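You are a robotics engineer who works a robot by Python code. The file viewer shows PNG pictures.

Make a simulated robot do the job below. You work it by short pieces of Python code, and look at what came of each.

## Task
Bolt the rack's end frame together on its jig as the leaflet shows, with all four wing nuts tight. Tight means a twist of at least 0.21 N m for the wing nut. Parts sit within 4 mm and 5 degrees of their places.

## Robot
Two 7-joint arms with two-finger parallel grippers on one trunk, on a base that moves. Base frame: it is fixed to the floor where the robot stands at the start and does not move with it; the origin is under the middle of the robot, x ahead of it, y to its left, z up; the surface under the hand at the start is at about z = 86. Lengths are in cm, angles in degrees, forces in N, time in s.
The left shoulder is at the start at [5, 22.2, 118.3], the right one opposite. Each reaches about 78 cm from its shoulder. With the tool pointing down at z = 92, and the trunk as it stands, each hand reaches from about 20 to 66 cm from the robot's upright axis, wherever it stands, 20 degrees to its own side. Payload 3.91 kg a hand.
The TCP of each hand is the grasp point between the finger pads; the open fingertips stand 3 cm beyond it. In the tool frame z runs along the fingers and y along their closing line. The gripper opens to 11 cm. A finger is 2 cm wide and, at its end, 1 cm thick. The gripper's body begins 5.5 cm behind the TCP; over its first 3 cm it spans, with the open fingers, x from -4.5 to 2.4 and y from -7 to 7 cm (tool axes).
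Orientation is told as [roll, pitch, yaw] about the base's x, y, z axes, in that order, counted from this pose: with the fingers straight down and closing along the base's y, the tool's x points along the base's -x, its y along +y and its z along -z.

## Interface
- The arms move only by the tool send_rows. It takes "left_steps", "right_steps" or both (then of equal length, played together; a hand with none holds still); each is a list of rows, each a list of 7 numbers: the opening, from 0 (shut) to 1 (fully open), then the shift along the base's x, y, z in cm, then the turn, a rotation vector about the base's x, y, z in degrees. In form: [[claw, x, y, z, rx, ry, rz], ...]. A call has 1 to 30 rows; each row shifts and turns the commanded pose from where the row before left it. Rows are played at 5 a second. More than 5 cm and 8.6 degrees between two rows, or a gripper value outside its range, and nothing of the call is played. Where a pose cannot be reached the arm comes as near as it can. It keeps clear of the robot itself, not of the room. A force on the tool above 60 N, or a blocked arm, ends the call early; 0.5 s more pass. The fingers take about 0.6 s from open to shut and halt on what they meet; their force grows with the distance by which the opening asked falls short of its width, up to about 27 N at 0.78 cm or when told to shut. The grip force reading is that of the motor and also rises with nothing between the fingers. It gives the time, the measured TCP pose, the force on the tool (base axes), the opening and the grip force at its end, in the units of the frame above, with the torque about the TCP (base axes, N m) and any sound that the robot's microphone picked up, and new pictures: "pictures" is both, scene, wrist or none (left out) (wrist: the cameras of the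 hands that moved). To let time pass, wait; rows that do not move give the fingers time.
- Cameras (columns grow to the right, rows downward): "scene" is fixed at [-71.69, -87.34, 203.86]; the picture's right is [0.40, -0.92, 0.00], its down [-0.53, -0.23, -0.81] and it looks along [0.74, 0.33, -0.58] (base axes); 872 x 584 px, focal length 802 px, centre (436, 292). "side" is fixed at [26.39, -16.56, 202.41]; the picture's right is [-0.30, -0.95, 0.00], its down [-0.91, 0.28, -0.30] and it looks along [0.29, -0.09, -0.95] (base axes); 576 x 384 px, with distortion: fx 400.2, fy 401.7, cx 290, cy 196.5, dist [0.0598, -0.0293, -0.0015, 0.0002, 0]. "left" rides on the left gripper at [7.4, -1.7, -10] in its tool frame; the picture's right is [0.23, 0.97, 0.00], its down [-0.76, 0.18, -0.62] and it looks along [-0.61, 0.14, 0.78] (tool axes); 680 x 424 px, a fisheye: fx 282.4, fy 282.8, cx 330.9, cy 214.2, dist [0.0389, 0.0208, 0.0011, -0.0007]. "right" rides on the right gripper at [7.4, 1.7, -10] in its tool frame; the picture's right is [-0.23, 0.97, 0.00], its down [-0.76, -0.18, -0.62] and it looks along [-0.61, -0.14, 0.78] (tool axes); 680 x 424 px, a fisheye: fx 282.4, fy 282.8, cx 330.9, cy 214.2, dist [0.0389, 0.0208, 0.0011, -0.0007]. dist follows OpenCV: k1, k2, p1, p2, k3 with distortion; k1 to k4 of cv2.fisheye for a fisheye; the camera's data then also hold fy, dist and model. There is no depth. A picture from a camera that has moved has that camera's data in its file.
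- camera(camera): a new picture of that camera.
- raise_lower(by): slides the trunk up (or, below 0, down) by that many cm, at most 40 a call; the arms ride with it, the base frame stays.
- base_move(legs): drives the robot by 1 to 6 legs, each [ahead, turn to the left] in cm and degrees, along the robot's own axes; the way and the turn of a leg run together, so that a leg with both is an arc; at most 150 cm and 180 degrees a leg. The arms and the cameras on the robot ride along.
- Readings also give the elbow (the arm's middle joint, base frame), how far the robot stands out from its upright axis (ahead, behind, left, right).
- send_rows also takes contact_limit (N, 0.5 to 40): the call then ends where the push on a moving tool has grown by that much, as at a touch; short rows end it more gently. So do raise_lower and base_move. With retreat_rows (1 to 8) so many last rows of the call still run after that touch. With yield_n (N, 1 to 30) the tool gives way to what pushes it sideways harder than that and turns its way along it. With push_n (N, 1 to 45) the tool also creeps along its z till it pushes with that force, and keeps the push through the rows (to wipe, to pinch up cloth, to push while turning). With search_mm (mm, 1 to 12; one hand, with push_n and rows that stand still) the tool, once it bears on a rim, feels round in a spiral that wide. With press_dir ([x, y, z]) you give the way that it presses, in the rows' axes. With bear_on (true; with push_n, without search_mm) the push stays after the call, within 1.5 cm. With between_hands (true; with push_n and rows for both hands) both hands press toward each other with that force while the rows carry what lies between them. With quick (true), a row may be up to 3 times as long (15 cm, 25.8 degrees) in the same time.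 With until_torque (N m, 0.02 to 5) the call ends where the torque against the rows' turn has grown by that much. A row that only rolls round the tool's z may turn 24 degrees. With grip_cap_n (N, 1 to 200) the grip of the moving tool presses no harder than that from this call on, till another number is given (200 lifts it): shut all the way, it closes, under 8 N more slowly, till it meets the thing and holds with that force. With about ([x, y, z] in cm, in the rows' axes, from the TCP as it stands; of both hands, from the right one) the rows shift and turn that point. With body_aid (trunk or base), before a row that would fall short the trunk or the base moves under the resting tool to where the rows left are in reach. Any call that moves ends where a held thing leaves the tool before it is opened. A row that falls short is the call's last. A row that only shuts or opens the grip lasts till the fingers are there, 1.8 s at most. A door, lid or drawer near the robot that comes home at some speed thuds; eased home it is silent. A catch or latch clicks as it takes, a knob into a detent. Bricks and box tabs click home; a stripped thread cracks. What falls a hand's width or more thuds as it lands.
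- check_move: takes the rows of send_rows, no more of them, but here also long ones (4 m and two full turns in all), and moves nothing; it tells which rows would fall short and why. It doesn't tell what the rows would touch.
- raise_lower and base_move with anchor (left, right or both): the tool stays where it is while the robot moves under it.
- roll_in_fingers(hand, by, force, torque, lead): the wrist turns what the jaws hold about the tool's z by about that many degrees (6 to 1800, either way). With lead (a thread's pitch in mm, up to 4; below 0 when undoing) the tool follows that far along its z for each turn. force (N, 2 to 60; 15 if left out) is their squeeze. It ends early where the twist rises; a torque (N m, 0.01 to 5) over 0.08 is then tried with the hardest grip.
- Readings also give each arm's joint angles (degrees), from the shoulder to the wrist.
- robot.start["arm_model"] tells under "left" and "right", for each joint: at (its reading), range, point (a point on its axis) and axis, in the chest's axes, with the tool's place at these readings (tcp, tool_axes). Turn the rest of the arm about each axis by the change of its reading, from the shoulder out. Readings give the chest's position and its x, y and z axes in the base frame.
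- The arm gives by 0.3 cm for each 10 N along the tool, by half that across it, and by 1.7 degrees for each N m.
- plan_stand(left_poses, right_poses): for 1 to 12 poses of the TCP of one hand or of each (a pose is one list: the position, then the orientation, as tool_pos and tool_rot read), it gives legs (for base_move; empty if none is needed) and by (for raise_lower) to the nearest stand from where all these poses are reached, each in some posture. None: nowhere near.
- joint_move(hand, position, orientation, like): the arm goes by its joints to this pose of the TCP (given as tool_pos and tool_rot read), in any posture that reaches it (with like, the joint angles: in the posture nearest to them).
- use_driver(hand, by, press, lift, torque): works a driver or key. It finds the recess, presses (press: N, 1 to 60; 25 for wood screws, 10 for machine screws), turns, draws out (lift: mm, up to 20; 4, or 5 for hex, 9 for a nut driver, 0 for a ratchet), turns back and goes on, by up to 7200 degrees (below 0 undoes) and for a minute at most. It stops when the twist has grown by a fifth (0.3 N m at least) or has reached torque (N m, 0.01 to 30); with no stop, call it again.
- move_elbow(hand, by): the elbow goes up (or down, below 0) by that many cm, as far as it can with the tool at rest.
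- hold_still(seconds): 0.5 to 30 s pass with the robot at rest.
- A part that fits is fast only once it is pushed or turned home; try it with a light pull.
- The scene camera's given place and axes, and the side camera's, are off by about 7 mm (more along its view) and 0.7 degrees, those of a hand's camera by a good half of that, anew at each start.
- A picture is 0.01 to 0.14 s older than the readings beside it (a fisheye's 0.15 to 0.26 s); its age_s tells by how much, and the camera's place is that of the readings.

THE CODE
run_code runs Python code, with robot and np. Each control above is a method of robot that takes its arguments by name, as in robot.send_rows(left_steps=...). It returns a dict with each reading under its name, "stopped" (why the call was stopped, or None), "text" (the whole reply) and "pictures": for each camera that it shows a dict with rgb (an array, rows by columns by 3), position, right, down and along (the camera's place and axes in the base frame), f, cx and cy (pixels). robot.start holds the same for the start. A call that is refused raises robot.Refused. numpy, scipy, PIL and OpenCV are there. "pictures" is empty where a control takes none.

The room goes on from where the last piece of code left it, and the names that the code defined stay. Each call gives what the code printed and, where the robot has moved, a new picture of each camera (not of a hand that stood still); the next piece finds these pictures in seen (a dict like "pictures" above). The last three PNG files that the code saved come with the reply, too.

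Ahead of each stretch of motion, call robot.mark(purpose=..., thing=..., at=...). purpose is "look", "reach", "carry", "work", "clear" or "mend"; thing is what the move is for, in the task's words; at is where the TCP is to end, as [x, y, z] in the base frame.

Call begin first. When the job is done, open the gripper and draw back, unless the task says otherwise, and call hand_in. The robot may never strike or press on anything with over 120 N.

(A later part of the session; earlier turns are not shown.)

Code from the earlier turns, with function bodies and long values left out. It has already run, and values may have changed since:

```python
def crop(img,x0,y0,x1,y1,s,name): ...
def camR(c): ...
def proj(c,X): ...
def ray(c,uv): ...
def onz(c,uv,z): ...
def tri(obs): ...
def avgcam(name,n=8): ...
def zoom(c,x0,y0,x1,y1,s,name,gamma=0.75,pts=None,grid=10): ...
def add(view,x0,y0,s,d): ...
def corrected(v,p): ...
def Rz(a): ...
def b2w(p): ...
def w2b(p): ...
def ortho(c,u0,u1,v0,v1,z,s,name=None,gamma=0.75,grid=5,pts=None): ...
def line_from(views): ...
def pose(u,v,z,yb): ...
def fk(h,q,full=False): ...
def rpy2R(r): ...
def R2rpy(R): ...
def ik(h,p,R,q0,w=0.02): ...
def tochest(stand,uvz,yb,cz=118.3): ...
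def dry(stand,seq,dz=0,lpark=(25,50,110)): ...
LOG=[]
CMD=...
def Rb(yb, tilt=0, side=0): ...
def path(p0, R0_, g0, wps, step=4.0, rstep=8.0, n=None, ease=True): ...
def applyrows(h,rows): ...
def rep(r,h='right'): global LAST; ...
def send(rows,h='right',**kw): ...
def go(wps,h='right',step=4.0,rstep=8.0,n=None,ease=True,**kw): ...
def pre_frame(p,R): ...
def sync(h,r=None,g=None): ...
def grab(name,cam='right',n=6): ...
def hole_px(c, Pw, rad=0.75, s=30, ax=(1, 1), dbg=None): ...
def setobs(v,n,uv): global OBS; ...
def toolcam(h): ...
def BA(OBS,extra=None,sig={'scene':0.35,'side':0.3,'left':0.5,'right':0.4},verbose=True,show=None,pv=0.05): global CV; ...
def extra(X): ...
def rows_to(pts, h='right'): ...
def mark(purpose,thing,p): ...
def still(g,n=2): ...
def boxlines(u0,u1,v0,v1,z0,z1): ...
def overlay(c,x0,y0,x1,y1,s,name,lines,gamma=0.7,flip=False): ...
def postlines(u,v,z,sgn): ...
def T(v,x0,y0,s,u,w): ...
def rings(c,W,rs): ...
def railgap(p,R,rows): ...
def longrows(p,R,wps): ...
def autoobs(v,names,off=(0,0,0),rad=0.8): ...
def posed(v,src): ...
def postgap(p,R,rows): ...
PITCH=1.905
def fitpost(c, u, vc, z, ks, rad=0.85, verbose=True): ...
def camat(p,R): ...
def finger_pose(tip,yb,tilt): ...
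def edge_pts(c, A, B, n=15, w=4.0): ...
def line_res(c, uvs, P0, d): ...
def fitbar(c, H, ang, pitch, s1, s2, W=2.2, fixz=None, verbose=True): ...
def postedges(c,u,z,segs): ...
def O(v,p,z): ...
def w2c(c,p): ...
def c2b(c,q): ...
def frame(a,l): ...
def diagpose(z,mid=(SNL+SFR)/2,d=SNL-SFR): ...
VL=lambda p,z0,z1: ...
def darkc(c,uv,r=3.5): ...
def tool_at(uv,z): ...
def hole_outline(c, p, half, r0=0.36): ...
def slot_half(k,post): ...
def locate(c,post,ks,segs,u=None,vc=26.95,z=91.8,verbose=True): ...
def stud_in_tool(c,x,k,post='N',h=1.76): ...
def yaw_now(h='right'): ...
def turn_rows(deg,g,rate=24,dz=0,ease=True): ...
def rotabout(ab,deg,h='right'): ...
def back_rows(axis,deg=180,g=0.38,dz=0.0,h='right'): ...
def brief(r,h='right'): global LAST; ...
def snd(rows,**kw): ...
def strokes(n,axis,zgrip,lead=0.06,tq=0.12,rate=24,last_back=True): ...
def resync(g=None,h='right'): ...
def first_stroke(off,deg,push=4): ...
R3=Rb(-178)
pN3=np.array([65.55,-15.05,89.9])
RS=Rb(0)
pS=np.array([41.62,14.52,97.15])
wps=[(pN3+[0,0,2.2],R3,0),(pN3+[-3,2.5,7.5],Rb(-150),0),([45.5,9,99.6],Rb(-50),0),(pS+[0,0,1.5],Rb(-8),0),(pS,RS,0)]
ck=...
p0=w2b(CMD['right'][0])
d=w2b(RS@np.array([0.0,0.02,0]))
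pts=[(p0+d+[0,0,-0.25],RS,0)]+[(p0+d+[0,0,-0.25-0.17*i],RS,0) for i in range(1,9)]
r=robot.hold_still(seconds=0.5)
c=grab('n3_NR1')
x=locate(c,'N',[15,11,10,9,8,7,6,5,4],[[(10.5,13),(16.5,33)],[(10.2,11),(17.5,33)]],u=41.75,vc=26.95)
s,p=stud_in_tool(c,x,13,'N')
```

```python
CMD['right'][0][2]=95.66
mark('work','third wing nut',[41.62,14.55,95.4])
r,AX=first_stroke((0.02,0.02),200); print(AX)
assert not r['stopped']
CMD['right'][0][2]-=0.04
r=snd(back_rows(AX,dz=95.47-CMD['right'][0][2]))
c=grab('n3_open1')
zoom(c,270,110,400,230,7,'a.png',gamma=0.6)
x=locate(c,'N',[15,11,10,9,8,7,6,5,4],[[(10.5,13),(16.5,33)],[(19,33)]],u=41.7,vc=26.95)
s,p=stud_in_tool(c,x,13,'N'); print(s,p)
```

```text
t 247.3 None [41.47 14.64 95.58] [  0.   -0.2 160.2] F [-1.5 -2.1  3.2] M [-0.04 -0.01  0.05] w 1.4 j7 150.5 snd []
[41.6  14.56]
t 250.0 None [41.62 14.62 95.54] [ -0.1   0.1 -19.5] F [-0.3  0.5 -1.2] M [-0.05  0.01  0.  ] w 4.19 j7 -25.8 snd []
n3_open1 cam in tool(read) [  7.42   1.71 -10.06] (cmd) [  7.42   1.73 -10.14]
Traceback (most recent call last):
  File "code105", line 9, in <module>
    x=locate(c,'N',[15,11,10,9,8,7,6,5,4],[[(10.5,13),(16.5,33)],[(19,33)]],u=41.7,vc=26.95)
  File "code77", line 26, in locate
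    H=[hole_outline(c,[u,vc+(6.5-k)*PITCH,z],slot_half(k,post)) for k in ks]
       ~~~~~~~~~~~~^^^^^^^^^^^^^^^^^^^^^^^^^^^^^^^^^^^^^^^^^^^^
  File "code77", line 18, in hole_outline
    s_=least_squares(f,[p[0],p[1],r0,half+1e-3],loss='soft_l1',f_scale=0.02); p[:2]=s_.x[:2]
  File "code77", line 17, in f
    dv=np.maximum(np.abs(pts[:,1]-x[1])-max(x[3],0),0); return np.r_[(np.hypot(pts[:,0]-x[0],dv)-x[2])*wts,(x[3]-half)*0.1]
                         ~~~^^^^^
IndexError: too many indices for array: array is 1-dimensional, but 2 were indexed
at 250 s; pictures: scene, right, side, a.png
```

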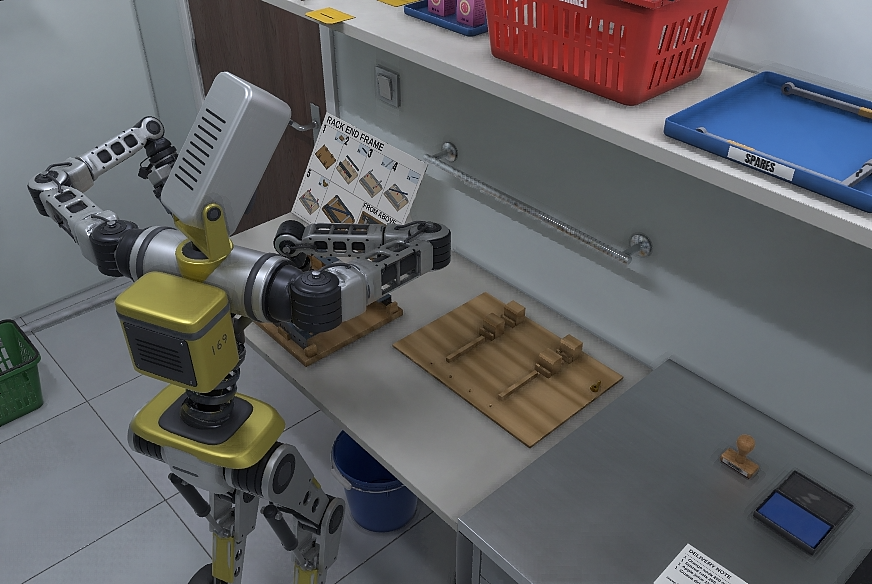

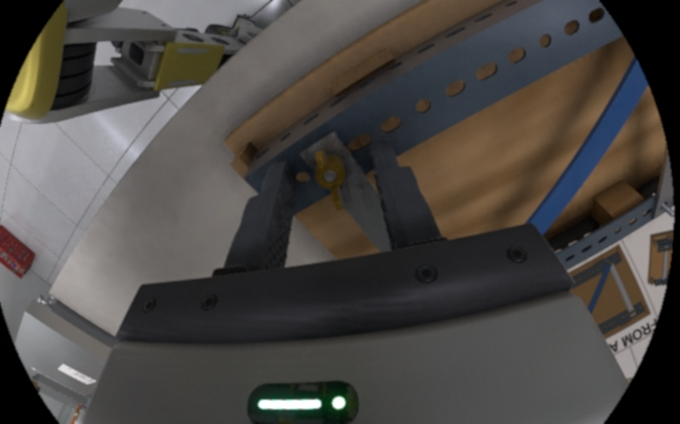

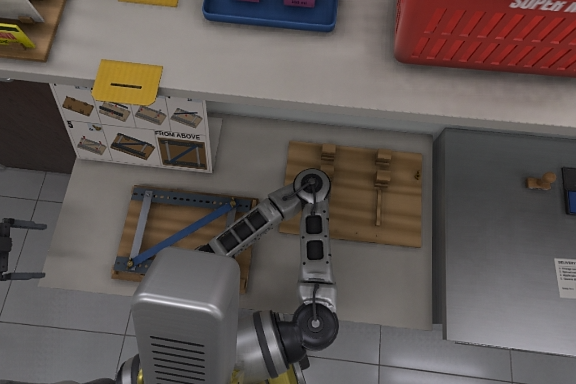

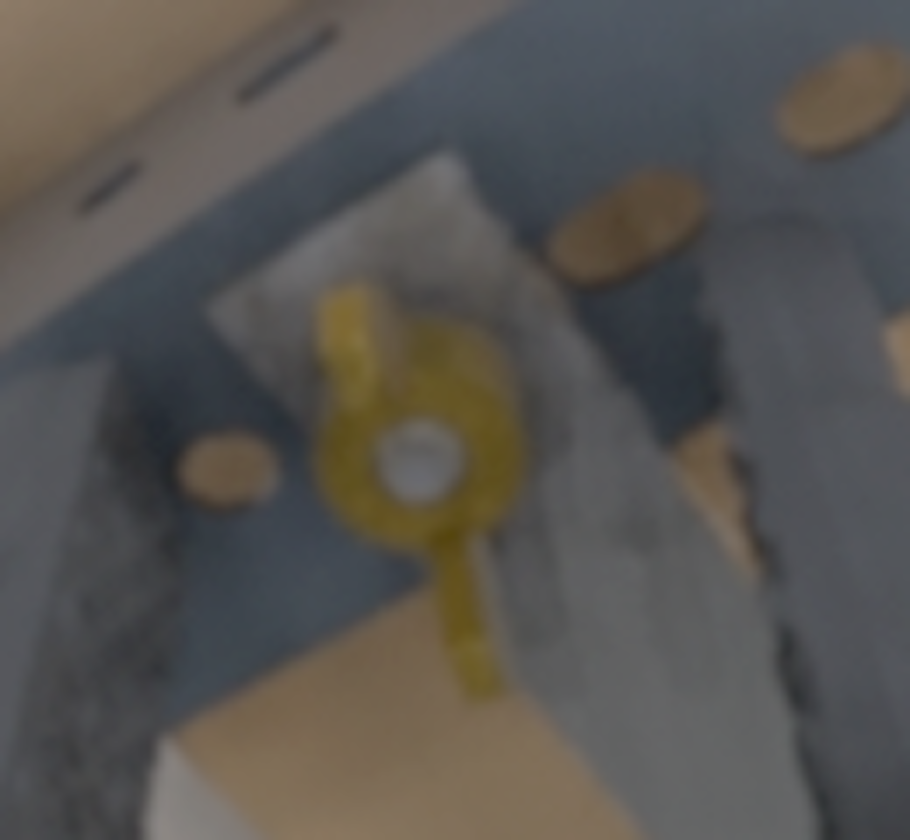

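```python
x=locate(c,'N',[14,12,11,10,9,8,7,6,5,4],[[(10.5,13),(16.5,33)],[(19,33)]],u=41.7,vc=26.95)
s,p=stud_in_tool(c,x,13,'N'); print(s,p)
zg=CMD['right'][0][2]-max(0,min(0.2,s[2]-1.80)); print('zg',zg)
r=strokes(1,AX,zg,lead=0.1,tq=0.1)
if not r['stopped']: r=strokes(8,AX,zg,lead=0.05,tq=0.1)
if r['stopped']: resync(0)
c=grab('n3_seat')
zoom(c,270,110,400,230,7,'a.png',gamma=0.6)
```

```text
Traceback (most recent call last):
  File "code106", line 1, in <module>
    x=locate(c,'N',[14,12,11,10,9,8,7,6,5,4],[[(10.5,13),(16.5,33)],[(19,33)]],u=41.7,vc=26.95)
  File "code77", line 26, in locate
    H=[hole_outline(c,[u,vc+(6.5-k)*PITCH,z],slot_half(k,post)) for k in ks]
       ~~~~~~~~~~~~^^^^^^^^^^^^^^^^^^^^^^^^^^^^^^^^^^^^^^^^^^^^
  File "code77", line 18, in hole_outline
    s_=least_squares(f,[p[0],p[1],r0,half+1e-3],loss='soft_l1',f_scale=0.02); p[:2]=s_.x[:2]
  File "code77", line 17, in f
    dv=np.maximum(np.abs(pts[:,1]-x[1])-max(x[3],0),0); return np.r_[(np.hypot(pts[:,0]-x[0],dv)-x[2])*wts,(x[3]-half)*0.1]
                         ~~~^^^^^
IndexError: too many indices for array: array is 1-dimensional, but 2 were indexed
at 250 s; pictures: none, as the robot has not moved
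```

```python
ortho(c,35,48,8,34,91.8,40,'b.png',gamma=0.6,grid=2)
for k in [14,12,11,10,9,8,7,6,5,4]:
    try: print(k,np.round(hole_outline(c,[41.7,26.95+(6.5-k)*PITCH,91.8],slot_half(k,'N'))[0],2))
    except Exception as e: print(k,'fail')
```

```text
14 [41.6 12.7 91.8]
12 [41.5  16.43 91.8 ]
11 [41.41 18.42 91.8 ]
10 [41.35 20.33 91.8 ]
9 [41.78 22.26 91.8 ]
8 fail
7 [41.12 26.08 91.8 ]
6 [41.71 28.19 91.8 ]
5 [55.88 29.85 91.8 ]
4 [43.04 31.78 91.8 ]
at 250 s; pictures: b.png
```

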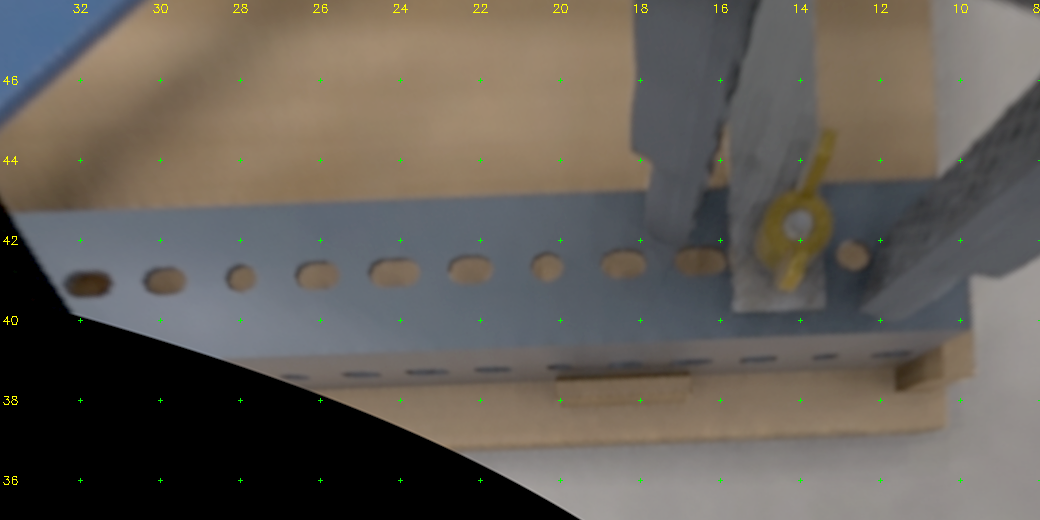

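```python
r=robot.hold_still(seconds=0.5); brief(r)
c=grab('n3_open1')
x=locate(c,'N',[14,12,11,10,9,8,7,6,5,4],[[(10.5,13),(16.5,28)],[(19,31)]],u=41.65,vc=26.95)
s,p=stud_in_tool(c,x,13,'N'); print(s,p)
assert abs(x[3])<0.5 and np.hypot(s[0],s[1])<0.15
zg=CMD['right'][0][2]-max(0,min(0.2,s[2]-1.80)); print('zg',zg)
r=strokes(1,AX,zg,lead=0.1,tq=0.1)
if not r['stopped']: r=strokes(8,AX,zg,lead=0.05,tq=0.1)
if r['stopped']: resync(0)
c=grab('n3_seat')
zoom(c,270,110,400,230,7,'a.png',gamma=0.6)
```

```text
t 250.5 None [41.62 14.62 95.54] [ -0.1   0.  -19.7] F [-0.1 -0.  -0.2] M [ 0.02 -0.02  0.  ] w 4.19 j7 -25.5 snd []
n3_open1 cam in tool(read) [  7.28   1.62 -10.12] (cmd) [  7.29   1.67 -10.19]
post [41.58 26.83 91.88  0.22  0.  ] v res [ 0.   -0.09 -0.   -0.   -0.    0.01  0.02  0.01  0.   -0.01] u res [0.03 0.05 0.06 0.09 0.09 0.08 0.08 0.08 0.08 0.08] edge rms 0.12
[ 0.07349127 -0.04537859  2.01546703] [41.59128036 14.4497518  93.63781717]
zg 95.27
t 252.9 None [41.65 14.54 95.67] [ -0.1  -0.2 159.9] F [-2.9 -0.2 -0.4] M [0.01 0.05 0.04] w 1.38 j7 153.3 snd []
t 255.7 None [41.65 14.64 95.35] [  0.1   0.  -19.6] F [ 0.8 -0.3  0.5] M [ 0.01  0.04 -0.02] w 4.17 j7 -25.9 snd []
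t 258.1 None [41.58 14.53 95.33] [ -0.1   0.1 160. ] F [ 0.6 -0.5  0.4] M [0.02 0.01 0.04] w 1.32 j7 153.0 snd []
t 260.8 None [41.59 14.48 95.36] [ -0.1  -0.1 -19.8] F [-0.4  0.2 -0.8] M [ 0.   -0.01 -0.01] w 4.21 j7 -25.5 snd []
t 263.2 None [41.58 14.47 95.32] [  0.    0.  159.8] F [-0.8  0.2  0.7] M [-0.03 -0.06 -0.01] w 1.3 j7 153.2 snd []
t 265.9 None [41.62 14.48 95.37] [ -0.3  -0.1 -19.5] F [ 0.   0.  -0.2] M [-0.02  0.01 -0.04] w 4.19 j7 -25.8 snd []
t 268.4 None [41.57 14.46 95.33] [ -0.3  -0.1 160. ] F [-0.5  0.7  0.5] M [-0.06  0.05  0.07] w 1.32 j7 152.9 snd []
t 271.1 None [41.57 14.46 95.32] [ -0.1  -0.2 -19.5] F [-0.2 -0.4 -0.8] M [-0.03  0.01  0.  ] w 4.19 j7 -25.6 snd []
t 274.0 None [41.52 14.75 95.25] [ -0.4  -0.1 160.2] F [-3.9  4.3  0. ] M [0.1  0.11 0.06] w 1.31 j7 152.9 snd []
t 277.1 None [41.46 14.59 95.34] [ -0.2   0.  -20. ] F [-0.5 -0.4  0.3] M [-0.01 -0.    0.  ] w 4.23 j7 -25.6 snd []
t 279.9 stopped in row 9 (right hand): the torque grew by the amount asked; the commanded pose is now the measured one [41.36 14.51 95.29] [  -0.3    0.  -170.6] F [0.8 0.8 0.8] M [ 0.02 -0.   -0.06] w 1.33 j7 124.1 snd []
n3_seat cam in tool(read) [  7.55   1.67 -10.01] (cmd) [  7.55   1.67 -10.01]
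at 280 s; pictures: scene, right, side, a.png
```

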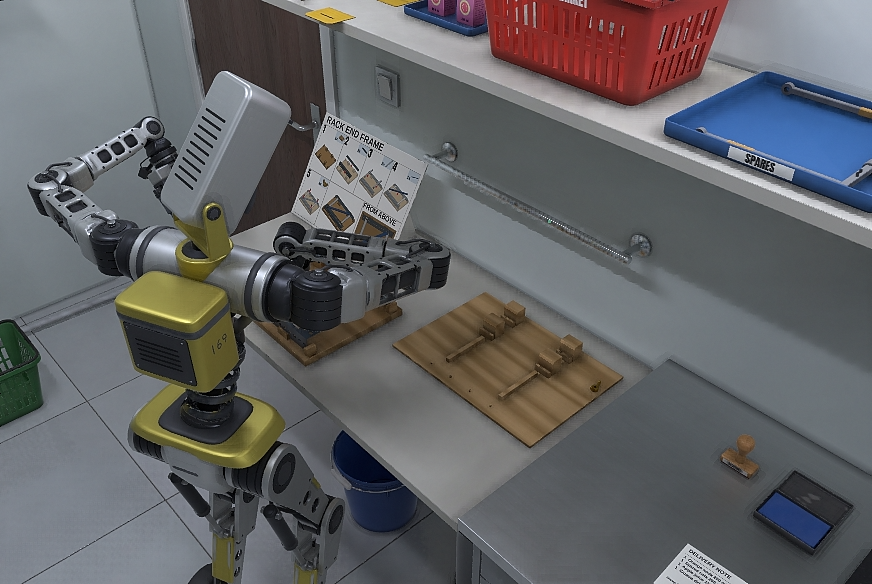

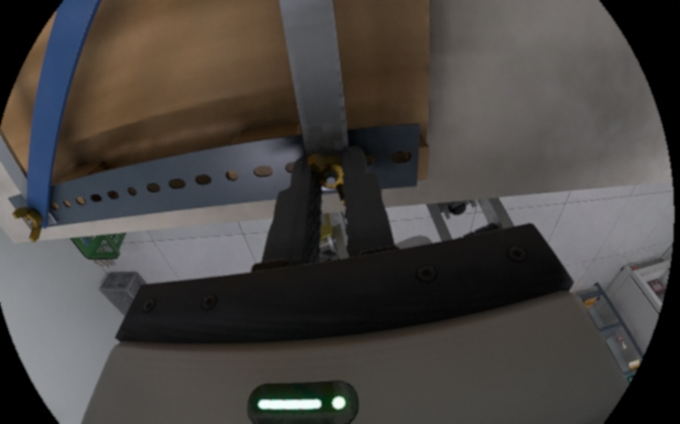

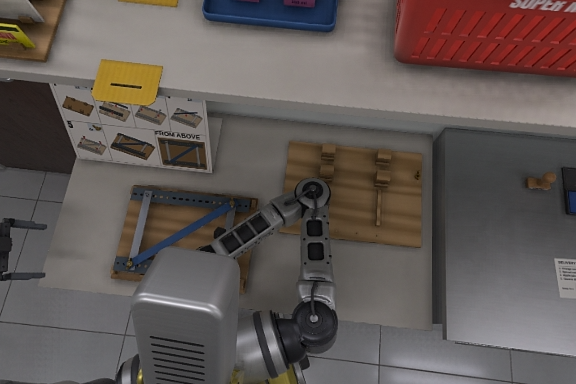

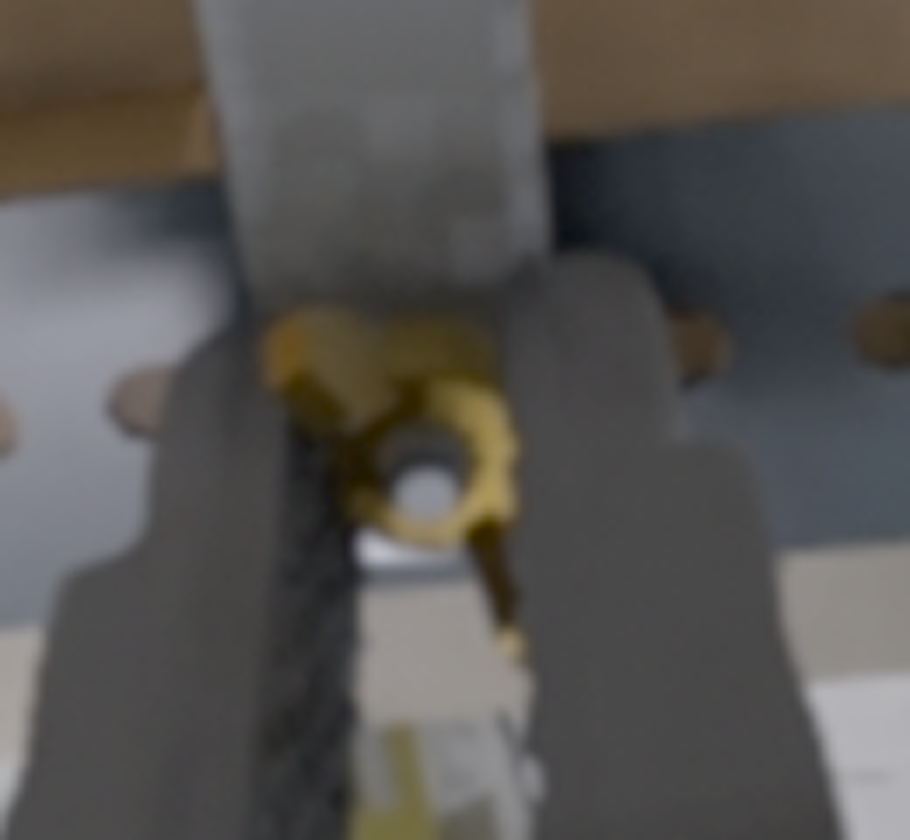

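```python
r=snd([[0,0,0,0,0,0,-2.2]]*20,until_torque=0.38)
if r['stopped']: resync(0)
c=grab('n3_tight')
zoom(c,270,110,400,230,7,'a.png',gamma=0.6)
```

```text
t 284.2 None [41.38 14.53 95.29] [ -0.3  -0.1 145.6] F [-0.6  1.5  1. ] M [ 0.01 -0.06  0.03] w 1.33 j7 167.2 snd []
n3_tight cam in tool(read) [ 7.39  1.43 -9.96] (cmd) [ 7.41  1.38 -9.95]
at 284 s; pictures: scene, right, side, a.png
```

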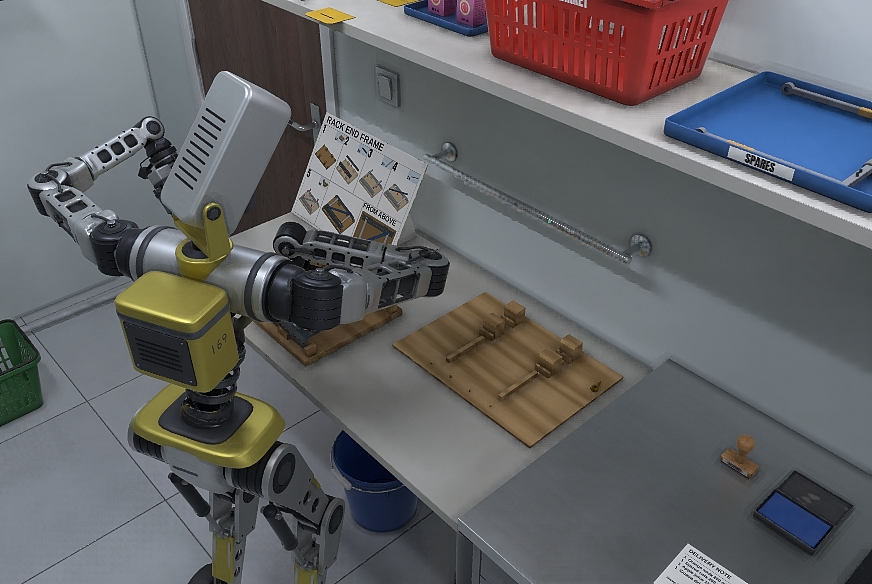

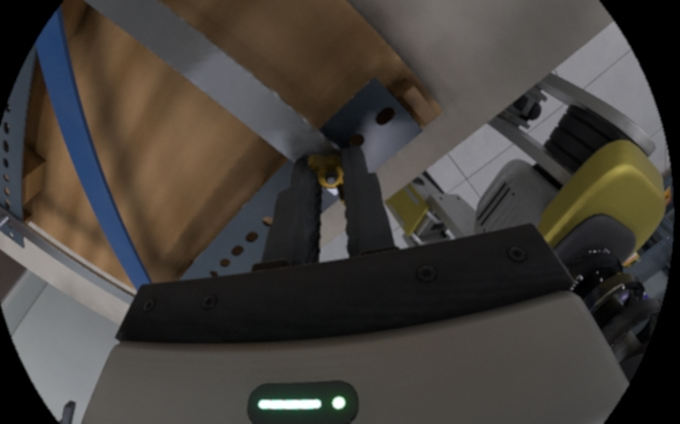

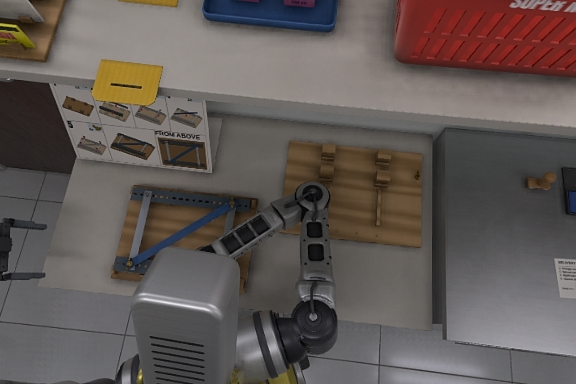

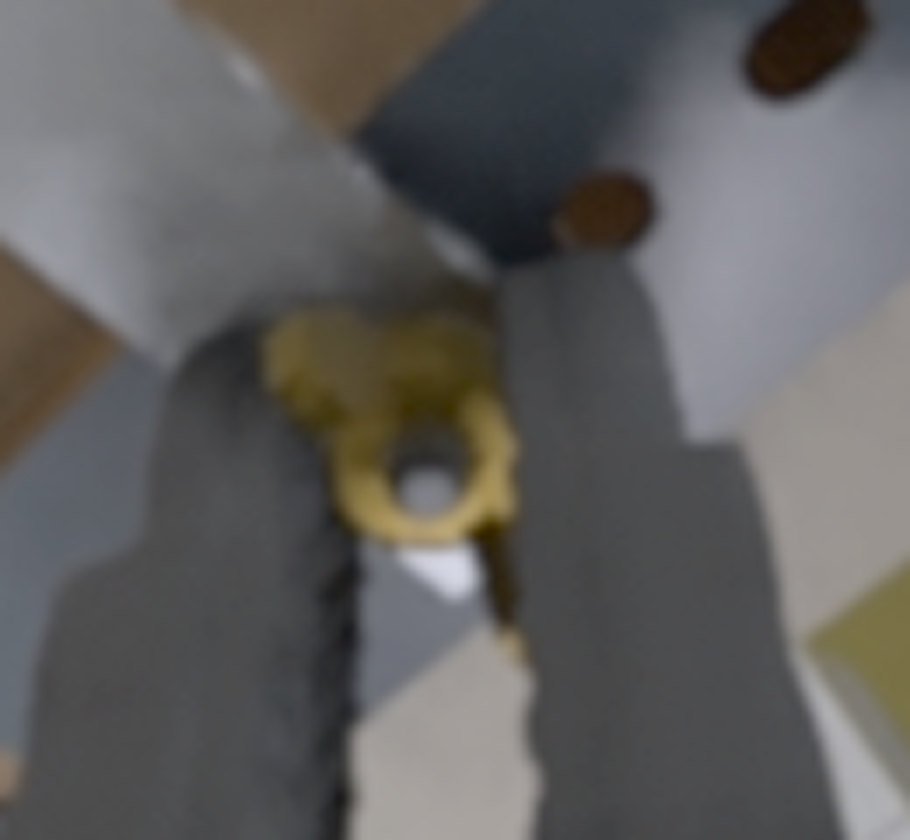

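```python
keys=set()
for L in LOG: keys|=set(L.keys())
print(keys)
for L in LOG[-16:]:
    ex=[l for l in L['text'].split('\n') if not any(l.startswith(k) for k in ('t:','left_','right_','trunk travel','robot x','stands out','chest ','right joints','stops so far'))]
    print(L['t'],ex,L['right_grip_width'],L['right_moment'],L['right_joint angles'],L['chest position'])
r=robot.hold_still(seconds=0.5); rep(r)
c=grab('n3_tight')
zoom(c,290,130,370,210,11,'a.png',gamma=0.6)
cl=grab('n3_l','left',n=12)
zoom(cl,225,180,275,230,16,'b.png',gamma=0.6)
```

```text
{'text', 'trunk travel left (down, up)', 'left_mean force', 'stopped in leg 1', 'stands out', 'right_grip_force', 'the trunk leant on something, up to 66 N', 'left_moment', 'stopped in row 7 (right hand)', 'stopped in row 3 (right hand)', 'stops so far', 'left_wrist_force', 'right_tool_rot', 'chest axes', 'right_mean force', 'left_elbow', 'left_tool_rot', 'right_elbow', 'stopped', 'stopped in row 21 (right hand)', 'stopped in row 12 (right hand)', 't', 'right_moment', 'right_grip_width', 'stopped in row 9 (right hand)', 'chest position', 'right_tool_pos', 'left_joint angles', 'left_grip_width', 'left_tool_pos', "left joints allow a turn about the tool's z of", 'robot x, y, heading', 'right_wrist_force', 'stopped in row 8 (right hand)', 'right_joint angles', 'stopped in row 10 (right hand)', "right joints allow a turn about the tool's z of", 'stopped in row 5 (right hand)', 'left_grip_force'}
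244.6 [] 1.4 [-0.07, 0.06, -0.01] [79.2, 22.9, -88.9, 132.6, -99.5, 94.5, -46.0] [18.9, 0.26, 117.93]
247.3 [] 1.4 [-0.04, 0.01, 0.05] [63.4, 20.8, -76.1, 132.5, -106.4, 109.0, 150.5] [18.86, 0.24, 117.93]
250.0 [] 4.19 [-0.04, 0.03, 0.0] [84.6, 22.7, -92.9, 132.4, -97.0, 89.6, -25.8] [18.81, 0.3, 117.82]
250.5 [] 4.19 [0.01, -0.03, 0.0] [84.5, 22.7, -92.9, 132.4, -97.0, 89.7, -25.5] [18.81, 0.3, 117.82]
252.9 [] 1.38 [0.03, 0.04, 0.04] [74.0, 22.6, -84.6, 132.5, -101.5, 99.0, 153.3] [18.57, 0.16, 117.89]
255.7 [] 4.17 [0.02, 0.03, -0.02] [83.5, 22.7, -93.7, 132.2, -98.6, 89.4, -25.9] [18.81, 0.16, 118.28]
258.1 [] 1.32 [0.02, 0.0, 0.04] [74.1, 22.7, -84.8, 132.4, -101.7, 99.0, 153.0] [18.76, 0.09, 117.75]
260.8 [] 4.21 [0.0, -0.01, -0.01] [83.8, 22.5, -93.5, 132.2, -98.1, 89.6, -25.5] [18.73, 0.25, 118.07]
263.2 [] 1.3 [-0.05, -0.04, -0.01] [73.7, 22.4, -84.8, 132.3, -102.0, 99.3, 153.2] [18.56, 0.24, 117.89]
265.9 [] 4.19 [-0.01, 0.02, -0.04] [84.6, 22.5, -93.8, 132.2, -97.5, 89.2, -25.8] [18.56, 0.23, 117.92]
268.4 [] 1.32 [-0.03, 0.07, 0.07] [73.2, 22.6, -84.8, 132.5, -102.6, 99.2, 152.9] [18.75, 0.23, 118.03]
271.1 [] 4.19 [-0.02, 0.02, 0.0] [84.2, 22.5, -93.3, 132.4, -97.8, 89.7, -25.6] [18.79, 0.28, 117.64]
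274.0 [] 1.31 [0.14, 0.06, 0.06] [72.9, 22.3, -84.5, 132.5, -102.8, 99.5, 152.9] [18.88, 0.24, 117.97]
277.1 [] 4.23 [-0.01, 0.0, 0.0] [83.5, 22.5, -93.6, 132.1, -98.3, 89.6, -25.6] [18.64, 0.22, 118.17]
279.9 ['stopped in row 9 (right hand): the torque grew by the amount asked; the commanded pose is now the measured one'] 1.33 [0.02, -0.01, -0.06] [75.0, 22.6, -86.0, 132.5, -101.7, 97.7, 124.1] [18.68, 0.24, 117.85]
284.2 [] 1.33 [-0.01, -0.06, 0.03] [71.4, 22.2, -83.0, 132.4, -103.3, 101.1, 167.2] [18.68, 0.24, 117.86]
t 284.7 stopped: None | bench [41.38 14.53 95.29] rpy [ -0.4  -0.1 145.5] cmd [41.36 14.51 95.29] [ -0.3   0.  145.3]
   F [ 0.4 -0.2 -0.4] M [ 0.    0.04 -0.04] w 1.33 gf 27.3 q [71.4, 22.2, -83.0, 132.4, -103.3, 101.2, 167.3] elb [ 59.  -7. 109.] chest [18.68, 0.24, 117.86]
    ['stops so far: 1']
n3_tight cam in tool(read) [ 7.38  1.41 -9.96] (cmd) [ 7.4   1.39 -9.95]
n3_l cam in tool(read) [  7.51  -1.82 -10.02] (cmd) [  7.52  -1.82 -10.01]
at 285 s; pictures: scene, side, a.png, b.png
```

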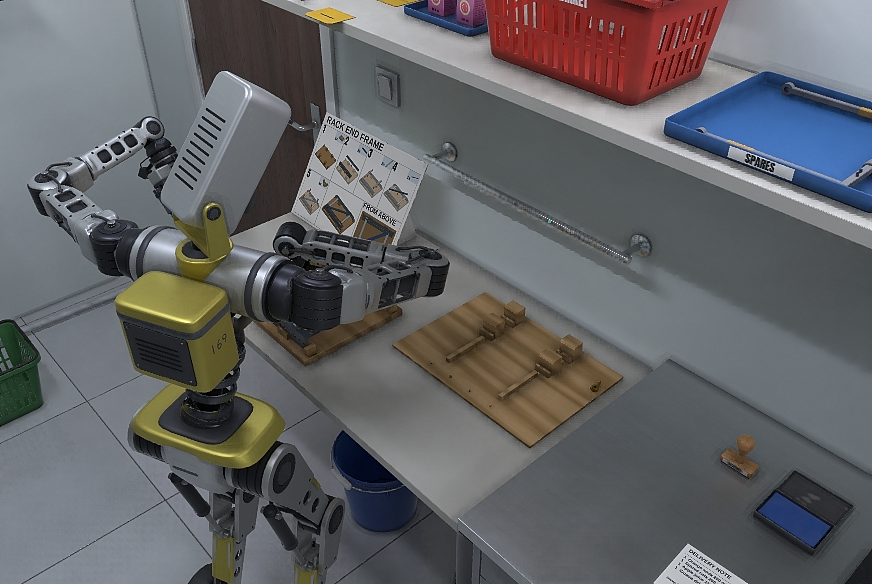

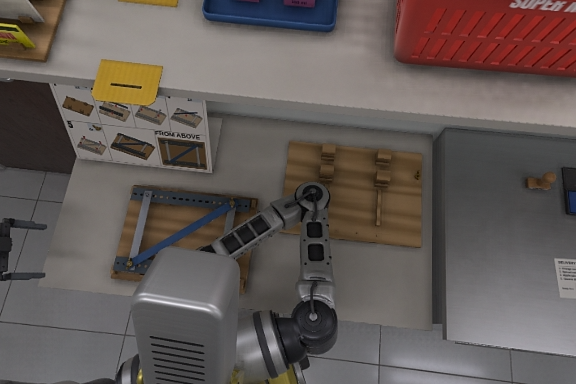

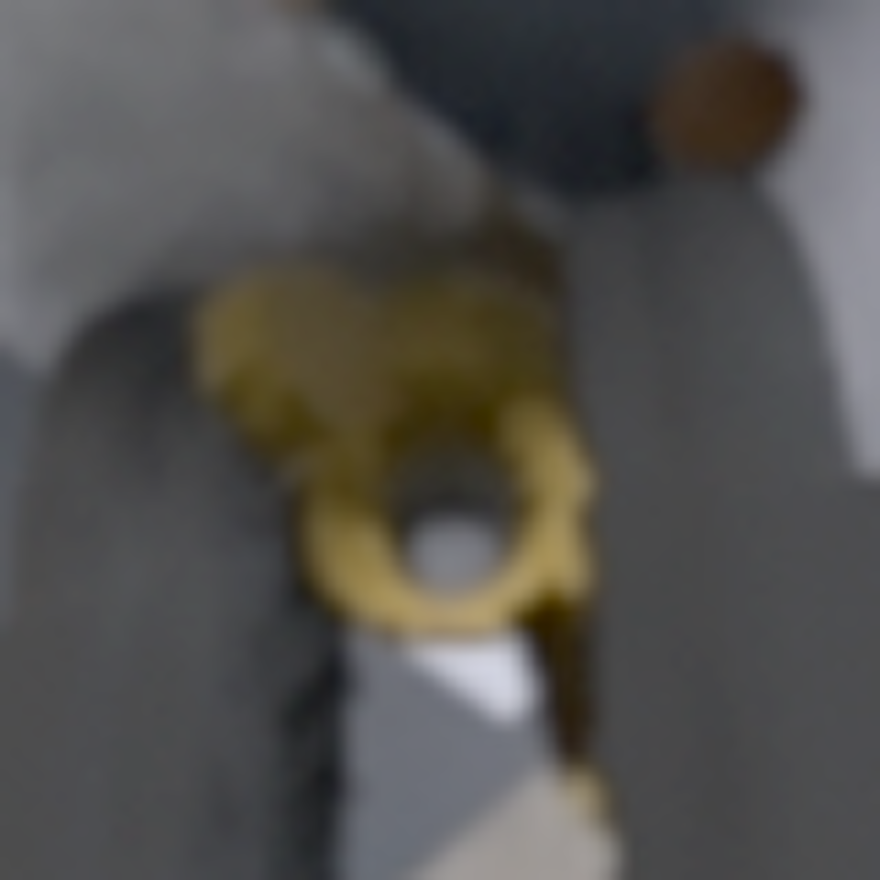

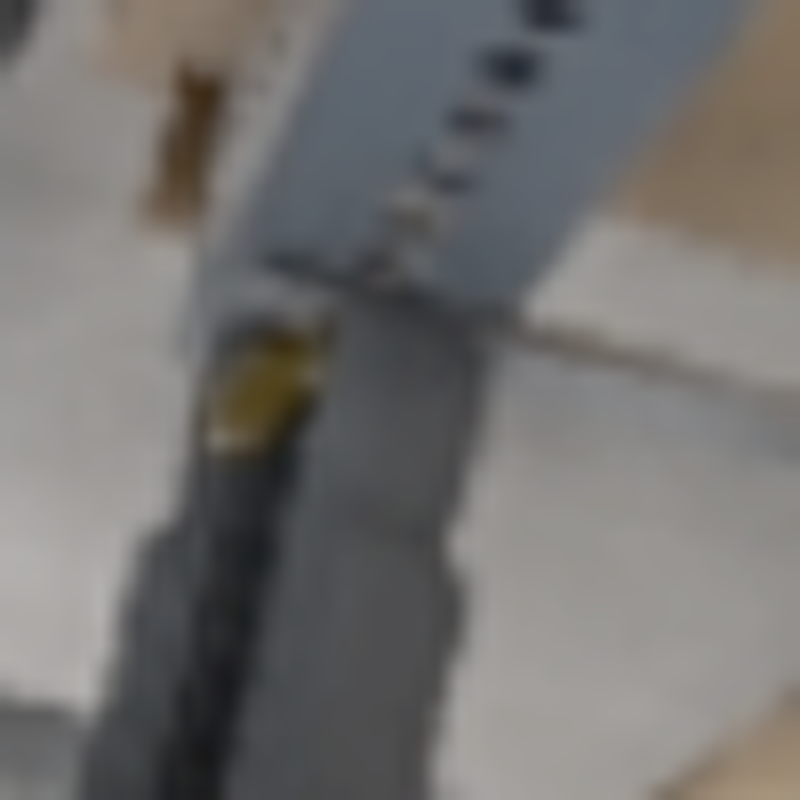

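```python
AX=[41.47,14.54]
r=snd(back_rows(AX,deg=204,dz=0.02))
r=robot.hold_still(seconds=0.5); brief(r)
c=grab('n3_open2')
zoom(c,270,110,400,230,7,'a.png',gamma=0.6)
x=locate(c,'N',[14,11,10,9,8,7,6,5,4],[[(10.5,13),(16.5,28)],[(19,31)]],u=41.55,vc=26.95)
s,p=stud_in_tool(c,x,13,'N'); print(s,p)
cl=grab('n3_l2','left',n=12)
zoom(cl,225,180,275,230,16,'b.png',gamma=0.6)
```

```text
t 287.6 None [41.66 14.53 95.29] [ -0.2   0.  -10.4] F [-0.9 -0.1  0. ] M [-0.04 -0.01 -0.02] w 4.22 j7 -35.1 snd []
t 288.1 None [41.67 14.53 95.32] [ -0.1   0.  -10.6] F [0.3 0.3 0.1] M [ 0.   -0.03  0.  ] w 4.22 j7 -34.9 snd []
n3_open2 cam in tool(read) [ 7.36  1.94 -9.88] (cmd) [ 7.17  1.92 -9.9 ]
post [41.61 27.2  91.72  0.14  0.04] v res [ 0.   -0.01 -0.01 -0.01  0.01  0.01  0.    0.   -0.  ] u res [0.02 0.08 0.09 0.09 0.09 0.08 0.08 0.08 0.08] edge rms 0.12
[0.12180773 0.07957829 1.73304743] [41.6410834  14.81824282 93.47140179]
n3_l2 cam in tool(read) [  7.52  -1.83 -10.01] (cmd) [  7.53  -1.82 -10.  ]
at 288 s; pictures: scene, right, side, a.png, b.png
```

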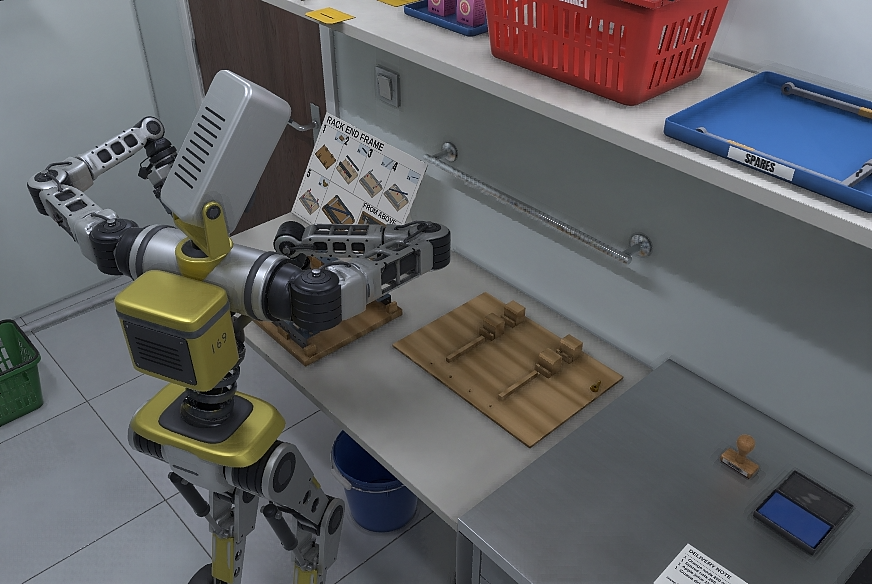

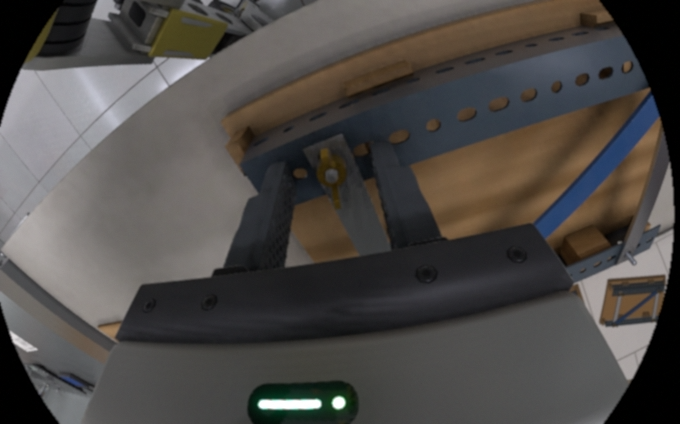

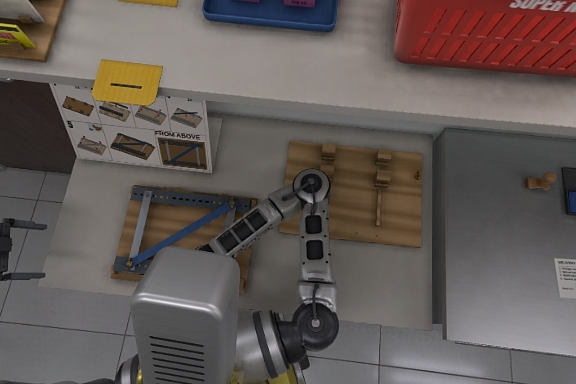

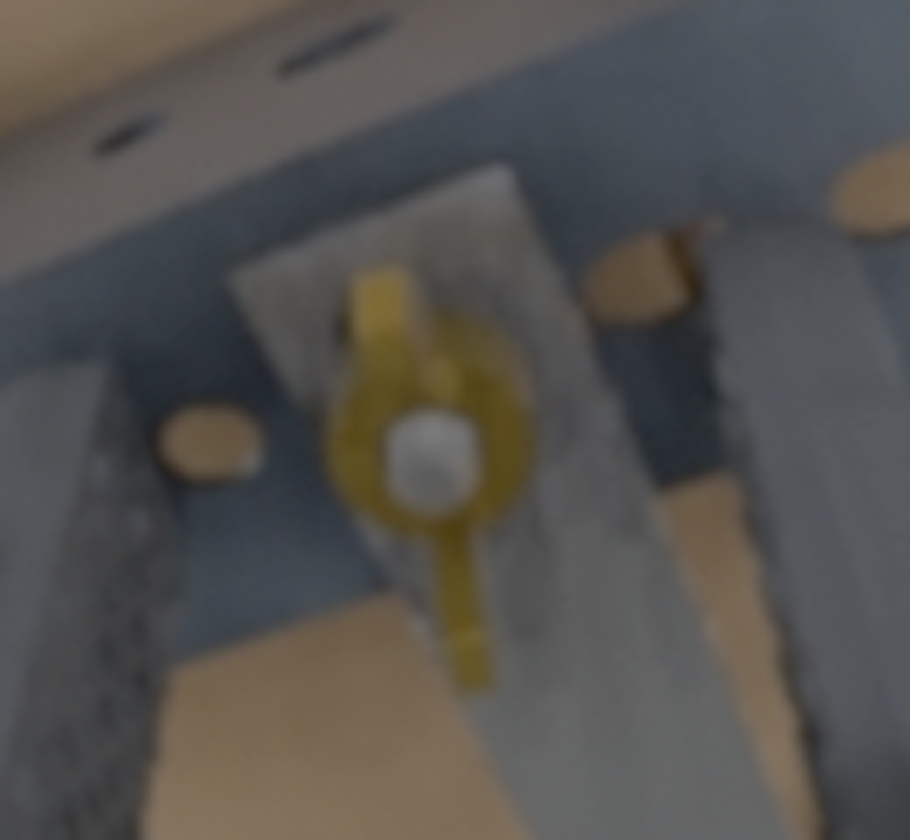

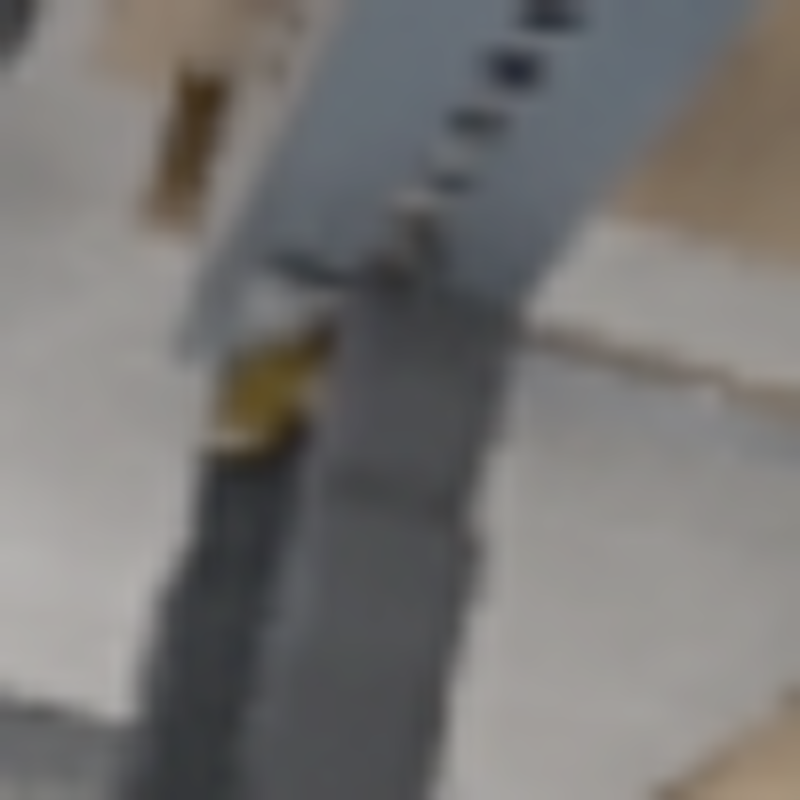

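```python
d=CMD['right'][1]@np.array([0.11,0.07,0])
r=snd([[0.38,float(d[0]),float(d[1]),0.02,0,0,0],[0,0,0,0,0,0,0]])
r=snd(turn_rows(-198,0,rate=7.5,dz=-0.03),until_torque=0.36)
if r['stopped']: resync(0)
c=grab('n3_tight2')
zoom(c,270,110,400,230,7,'a.png',gamma=0.6)
```

```text
t 288.9 None [41.63 14.66 95.33] [ -0.2   0.  -10.6] F [-0.3  0.2 -0.1] M [-0.01 -0.01  0.01] w 1.39 j7 -34.6 snd []
t 294.7 None [41.62 14.67 95.31] [  0.    0.2 151.6] F [ 0.1 -0.6 -0.7] M [-0.02  0.01  0.15] w 1.32 j7 161.4 snd []
n3_tight2 cam in tool(read) [ 7.18  1.7  -9.96] (cmd) [  7.35   1.47 -10.01]
at 295 s; pictures: scene, right, side, a.png
```

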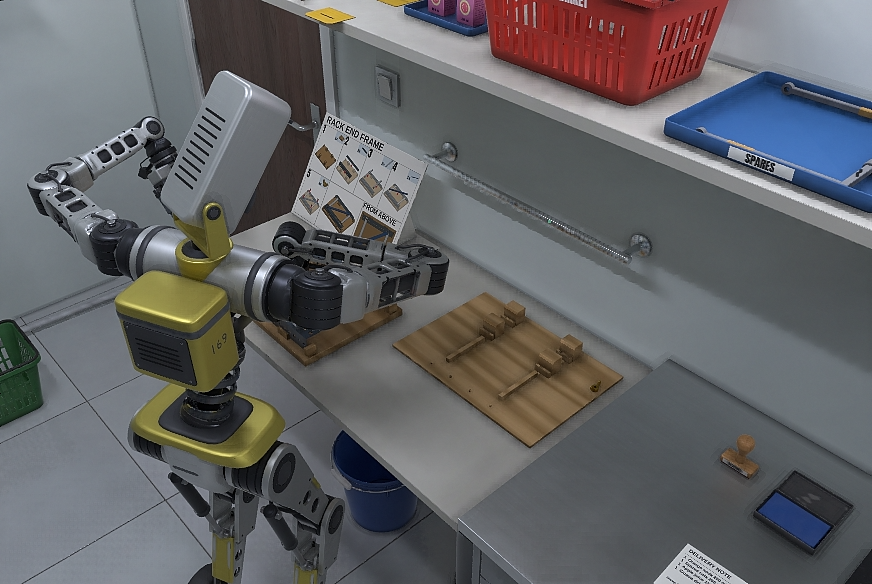

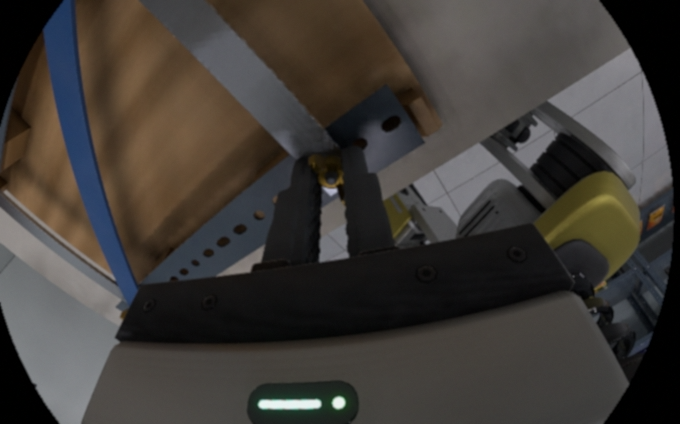

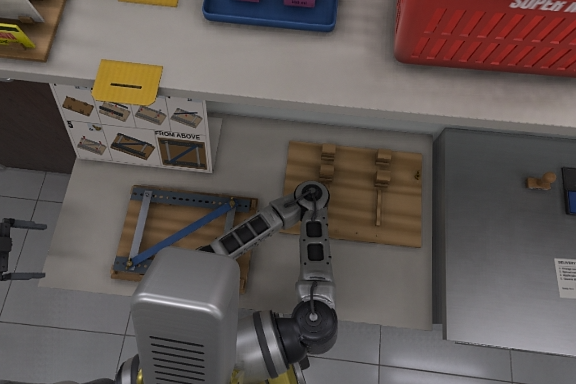

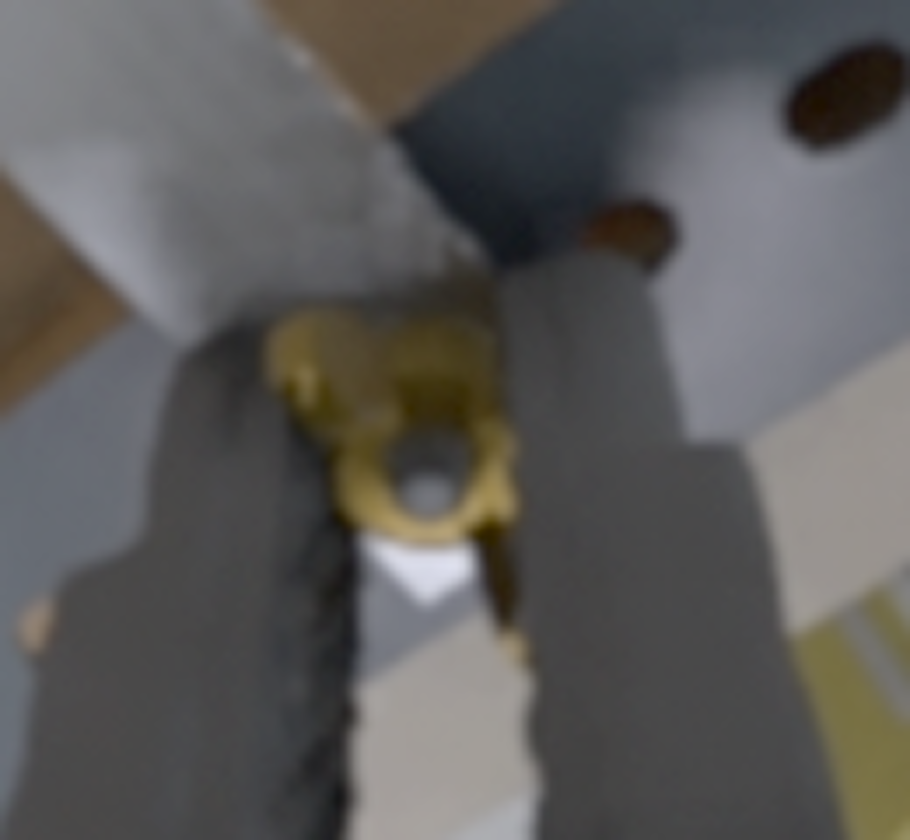

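```python
AX=w2b(CMD['right'][0])[:2]
r=snd(back_rows(AX,deg=186,dz=0.02))
r=snd([[0,0,0,0,0,0,0]]); print(r['right_moment'])
r=snd([[0,0,0,0,0,0,-3.5]]*28,until_torque=0.36)
if r['stopped']: resync(0)
c=grab('n3_tight3')
zoom(c,270,110,400,230,7,'a.png',gamma=0.6)
```

```text
t 297.5 None [41.62 14.75 95.39] [ -0.1   0.1 -22.6] F [-0.5 -0.3  0.1] M [0.02 0.01 0.01] w 4.21 j7 -22.7 snd []
t 298.0 None [41.59 14.73 95.39] [ -0.1   0.1 -22.6] F [0.8 0.5 0.3] M [-0.03 -0.   -0.03] w 1.3 j7 -22.8 snd []
[-0.03, 0.01, -0.03]
t 302.1 stopped in row 9 (right hand): the torque grew by the amount asked; the commanded pose is now the measured one [41.59 14.73 95.38] [ -0.3   0.1 -50.7] F [0.3 0.5 0.3] M [-0.02 -0.01  0.04] w 1.3 j7 5.0 snd []
n3_tight3 cam in tool(read) [ 7.42  1.69 -9.95] (cmd) [ 7.42  1.69 -9.95]
at 302 s; pictures: scene, right, side, a.png
```

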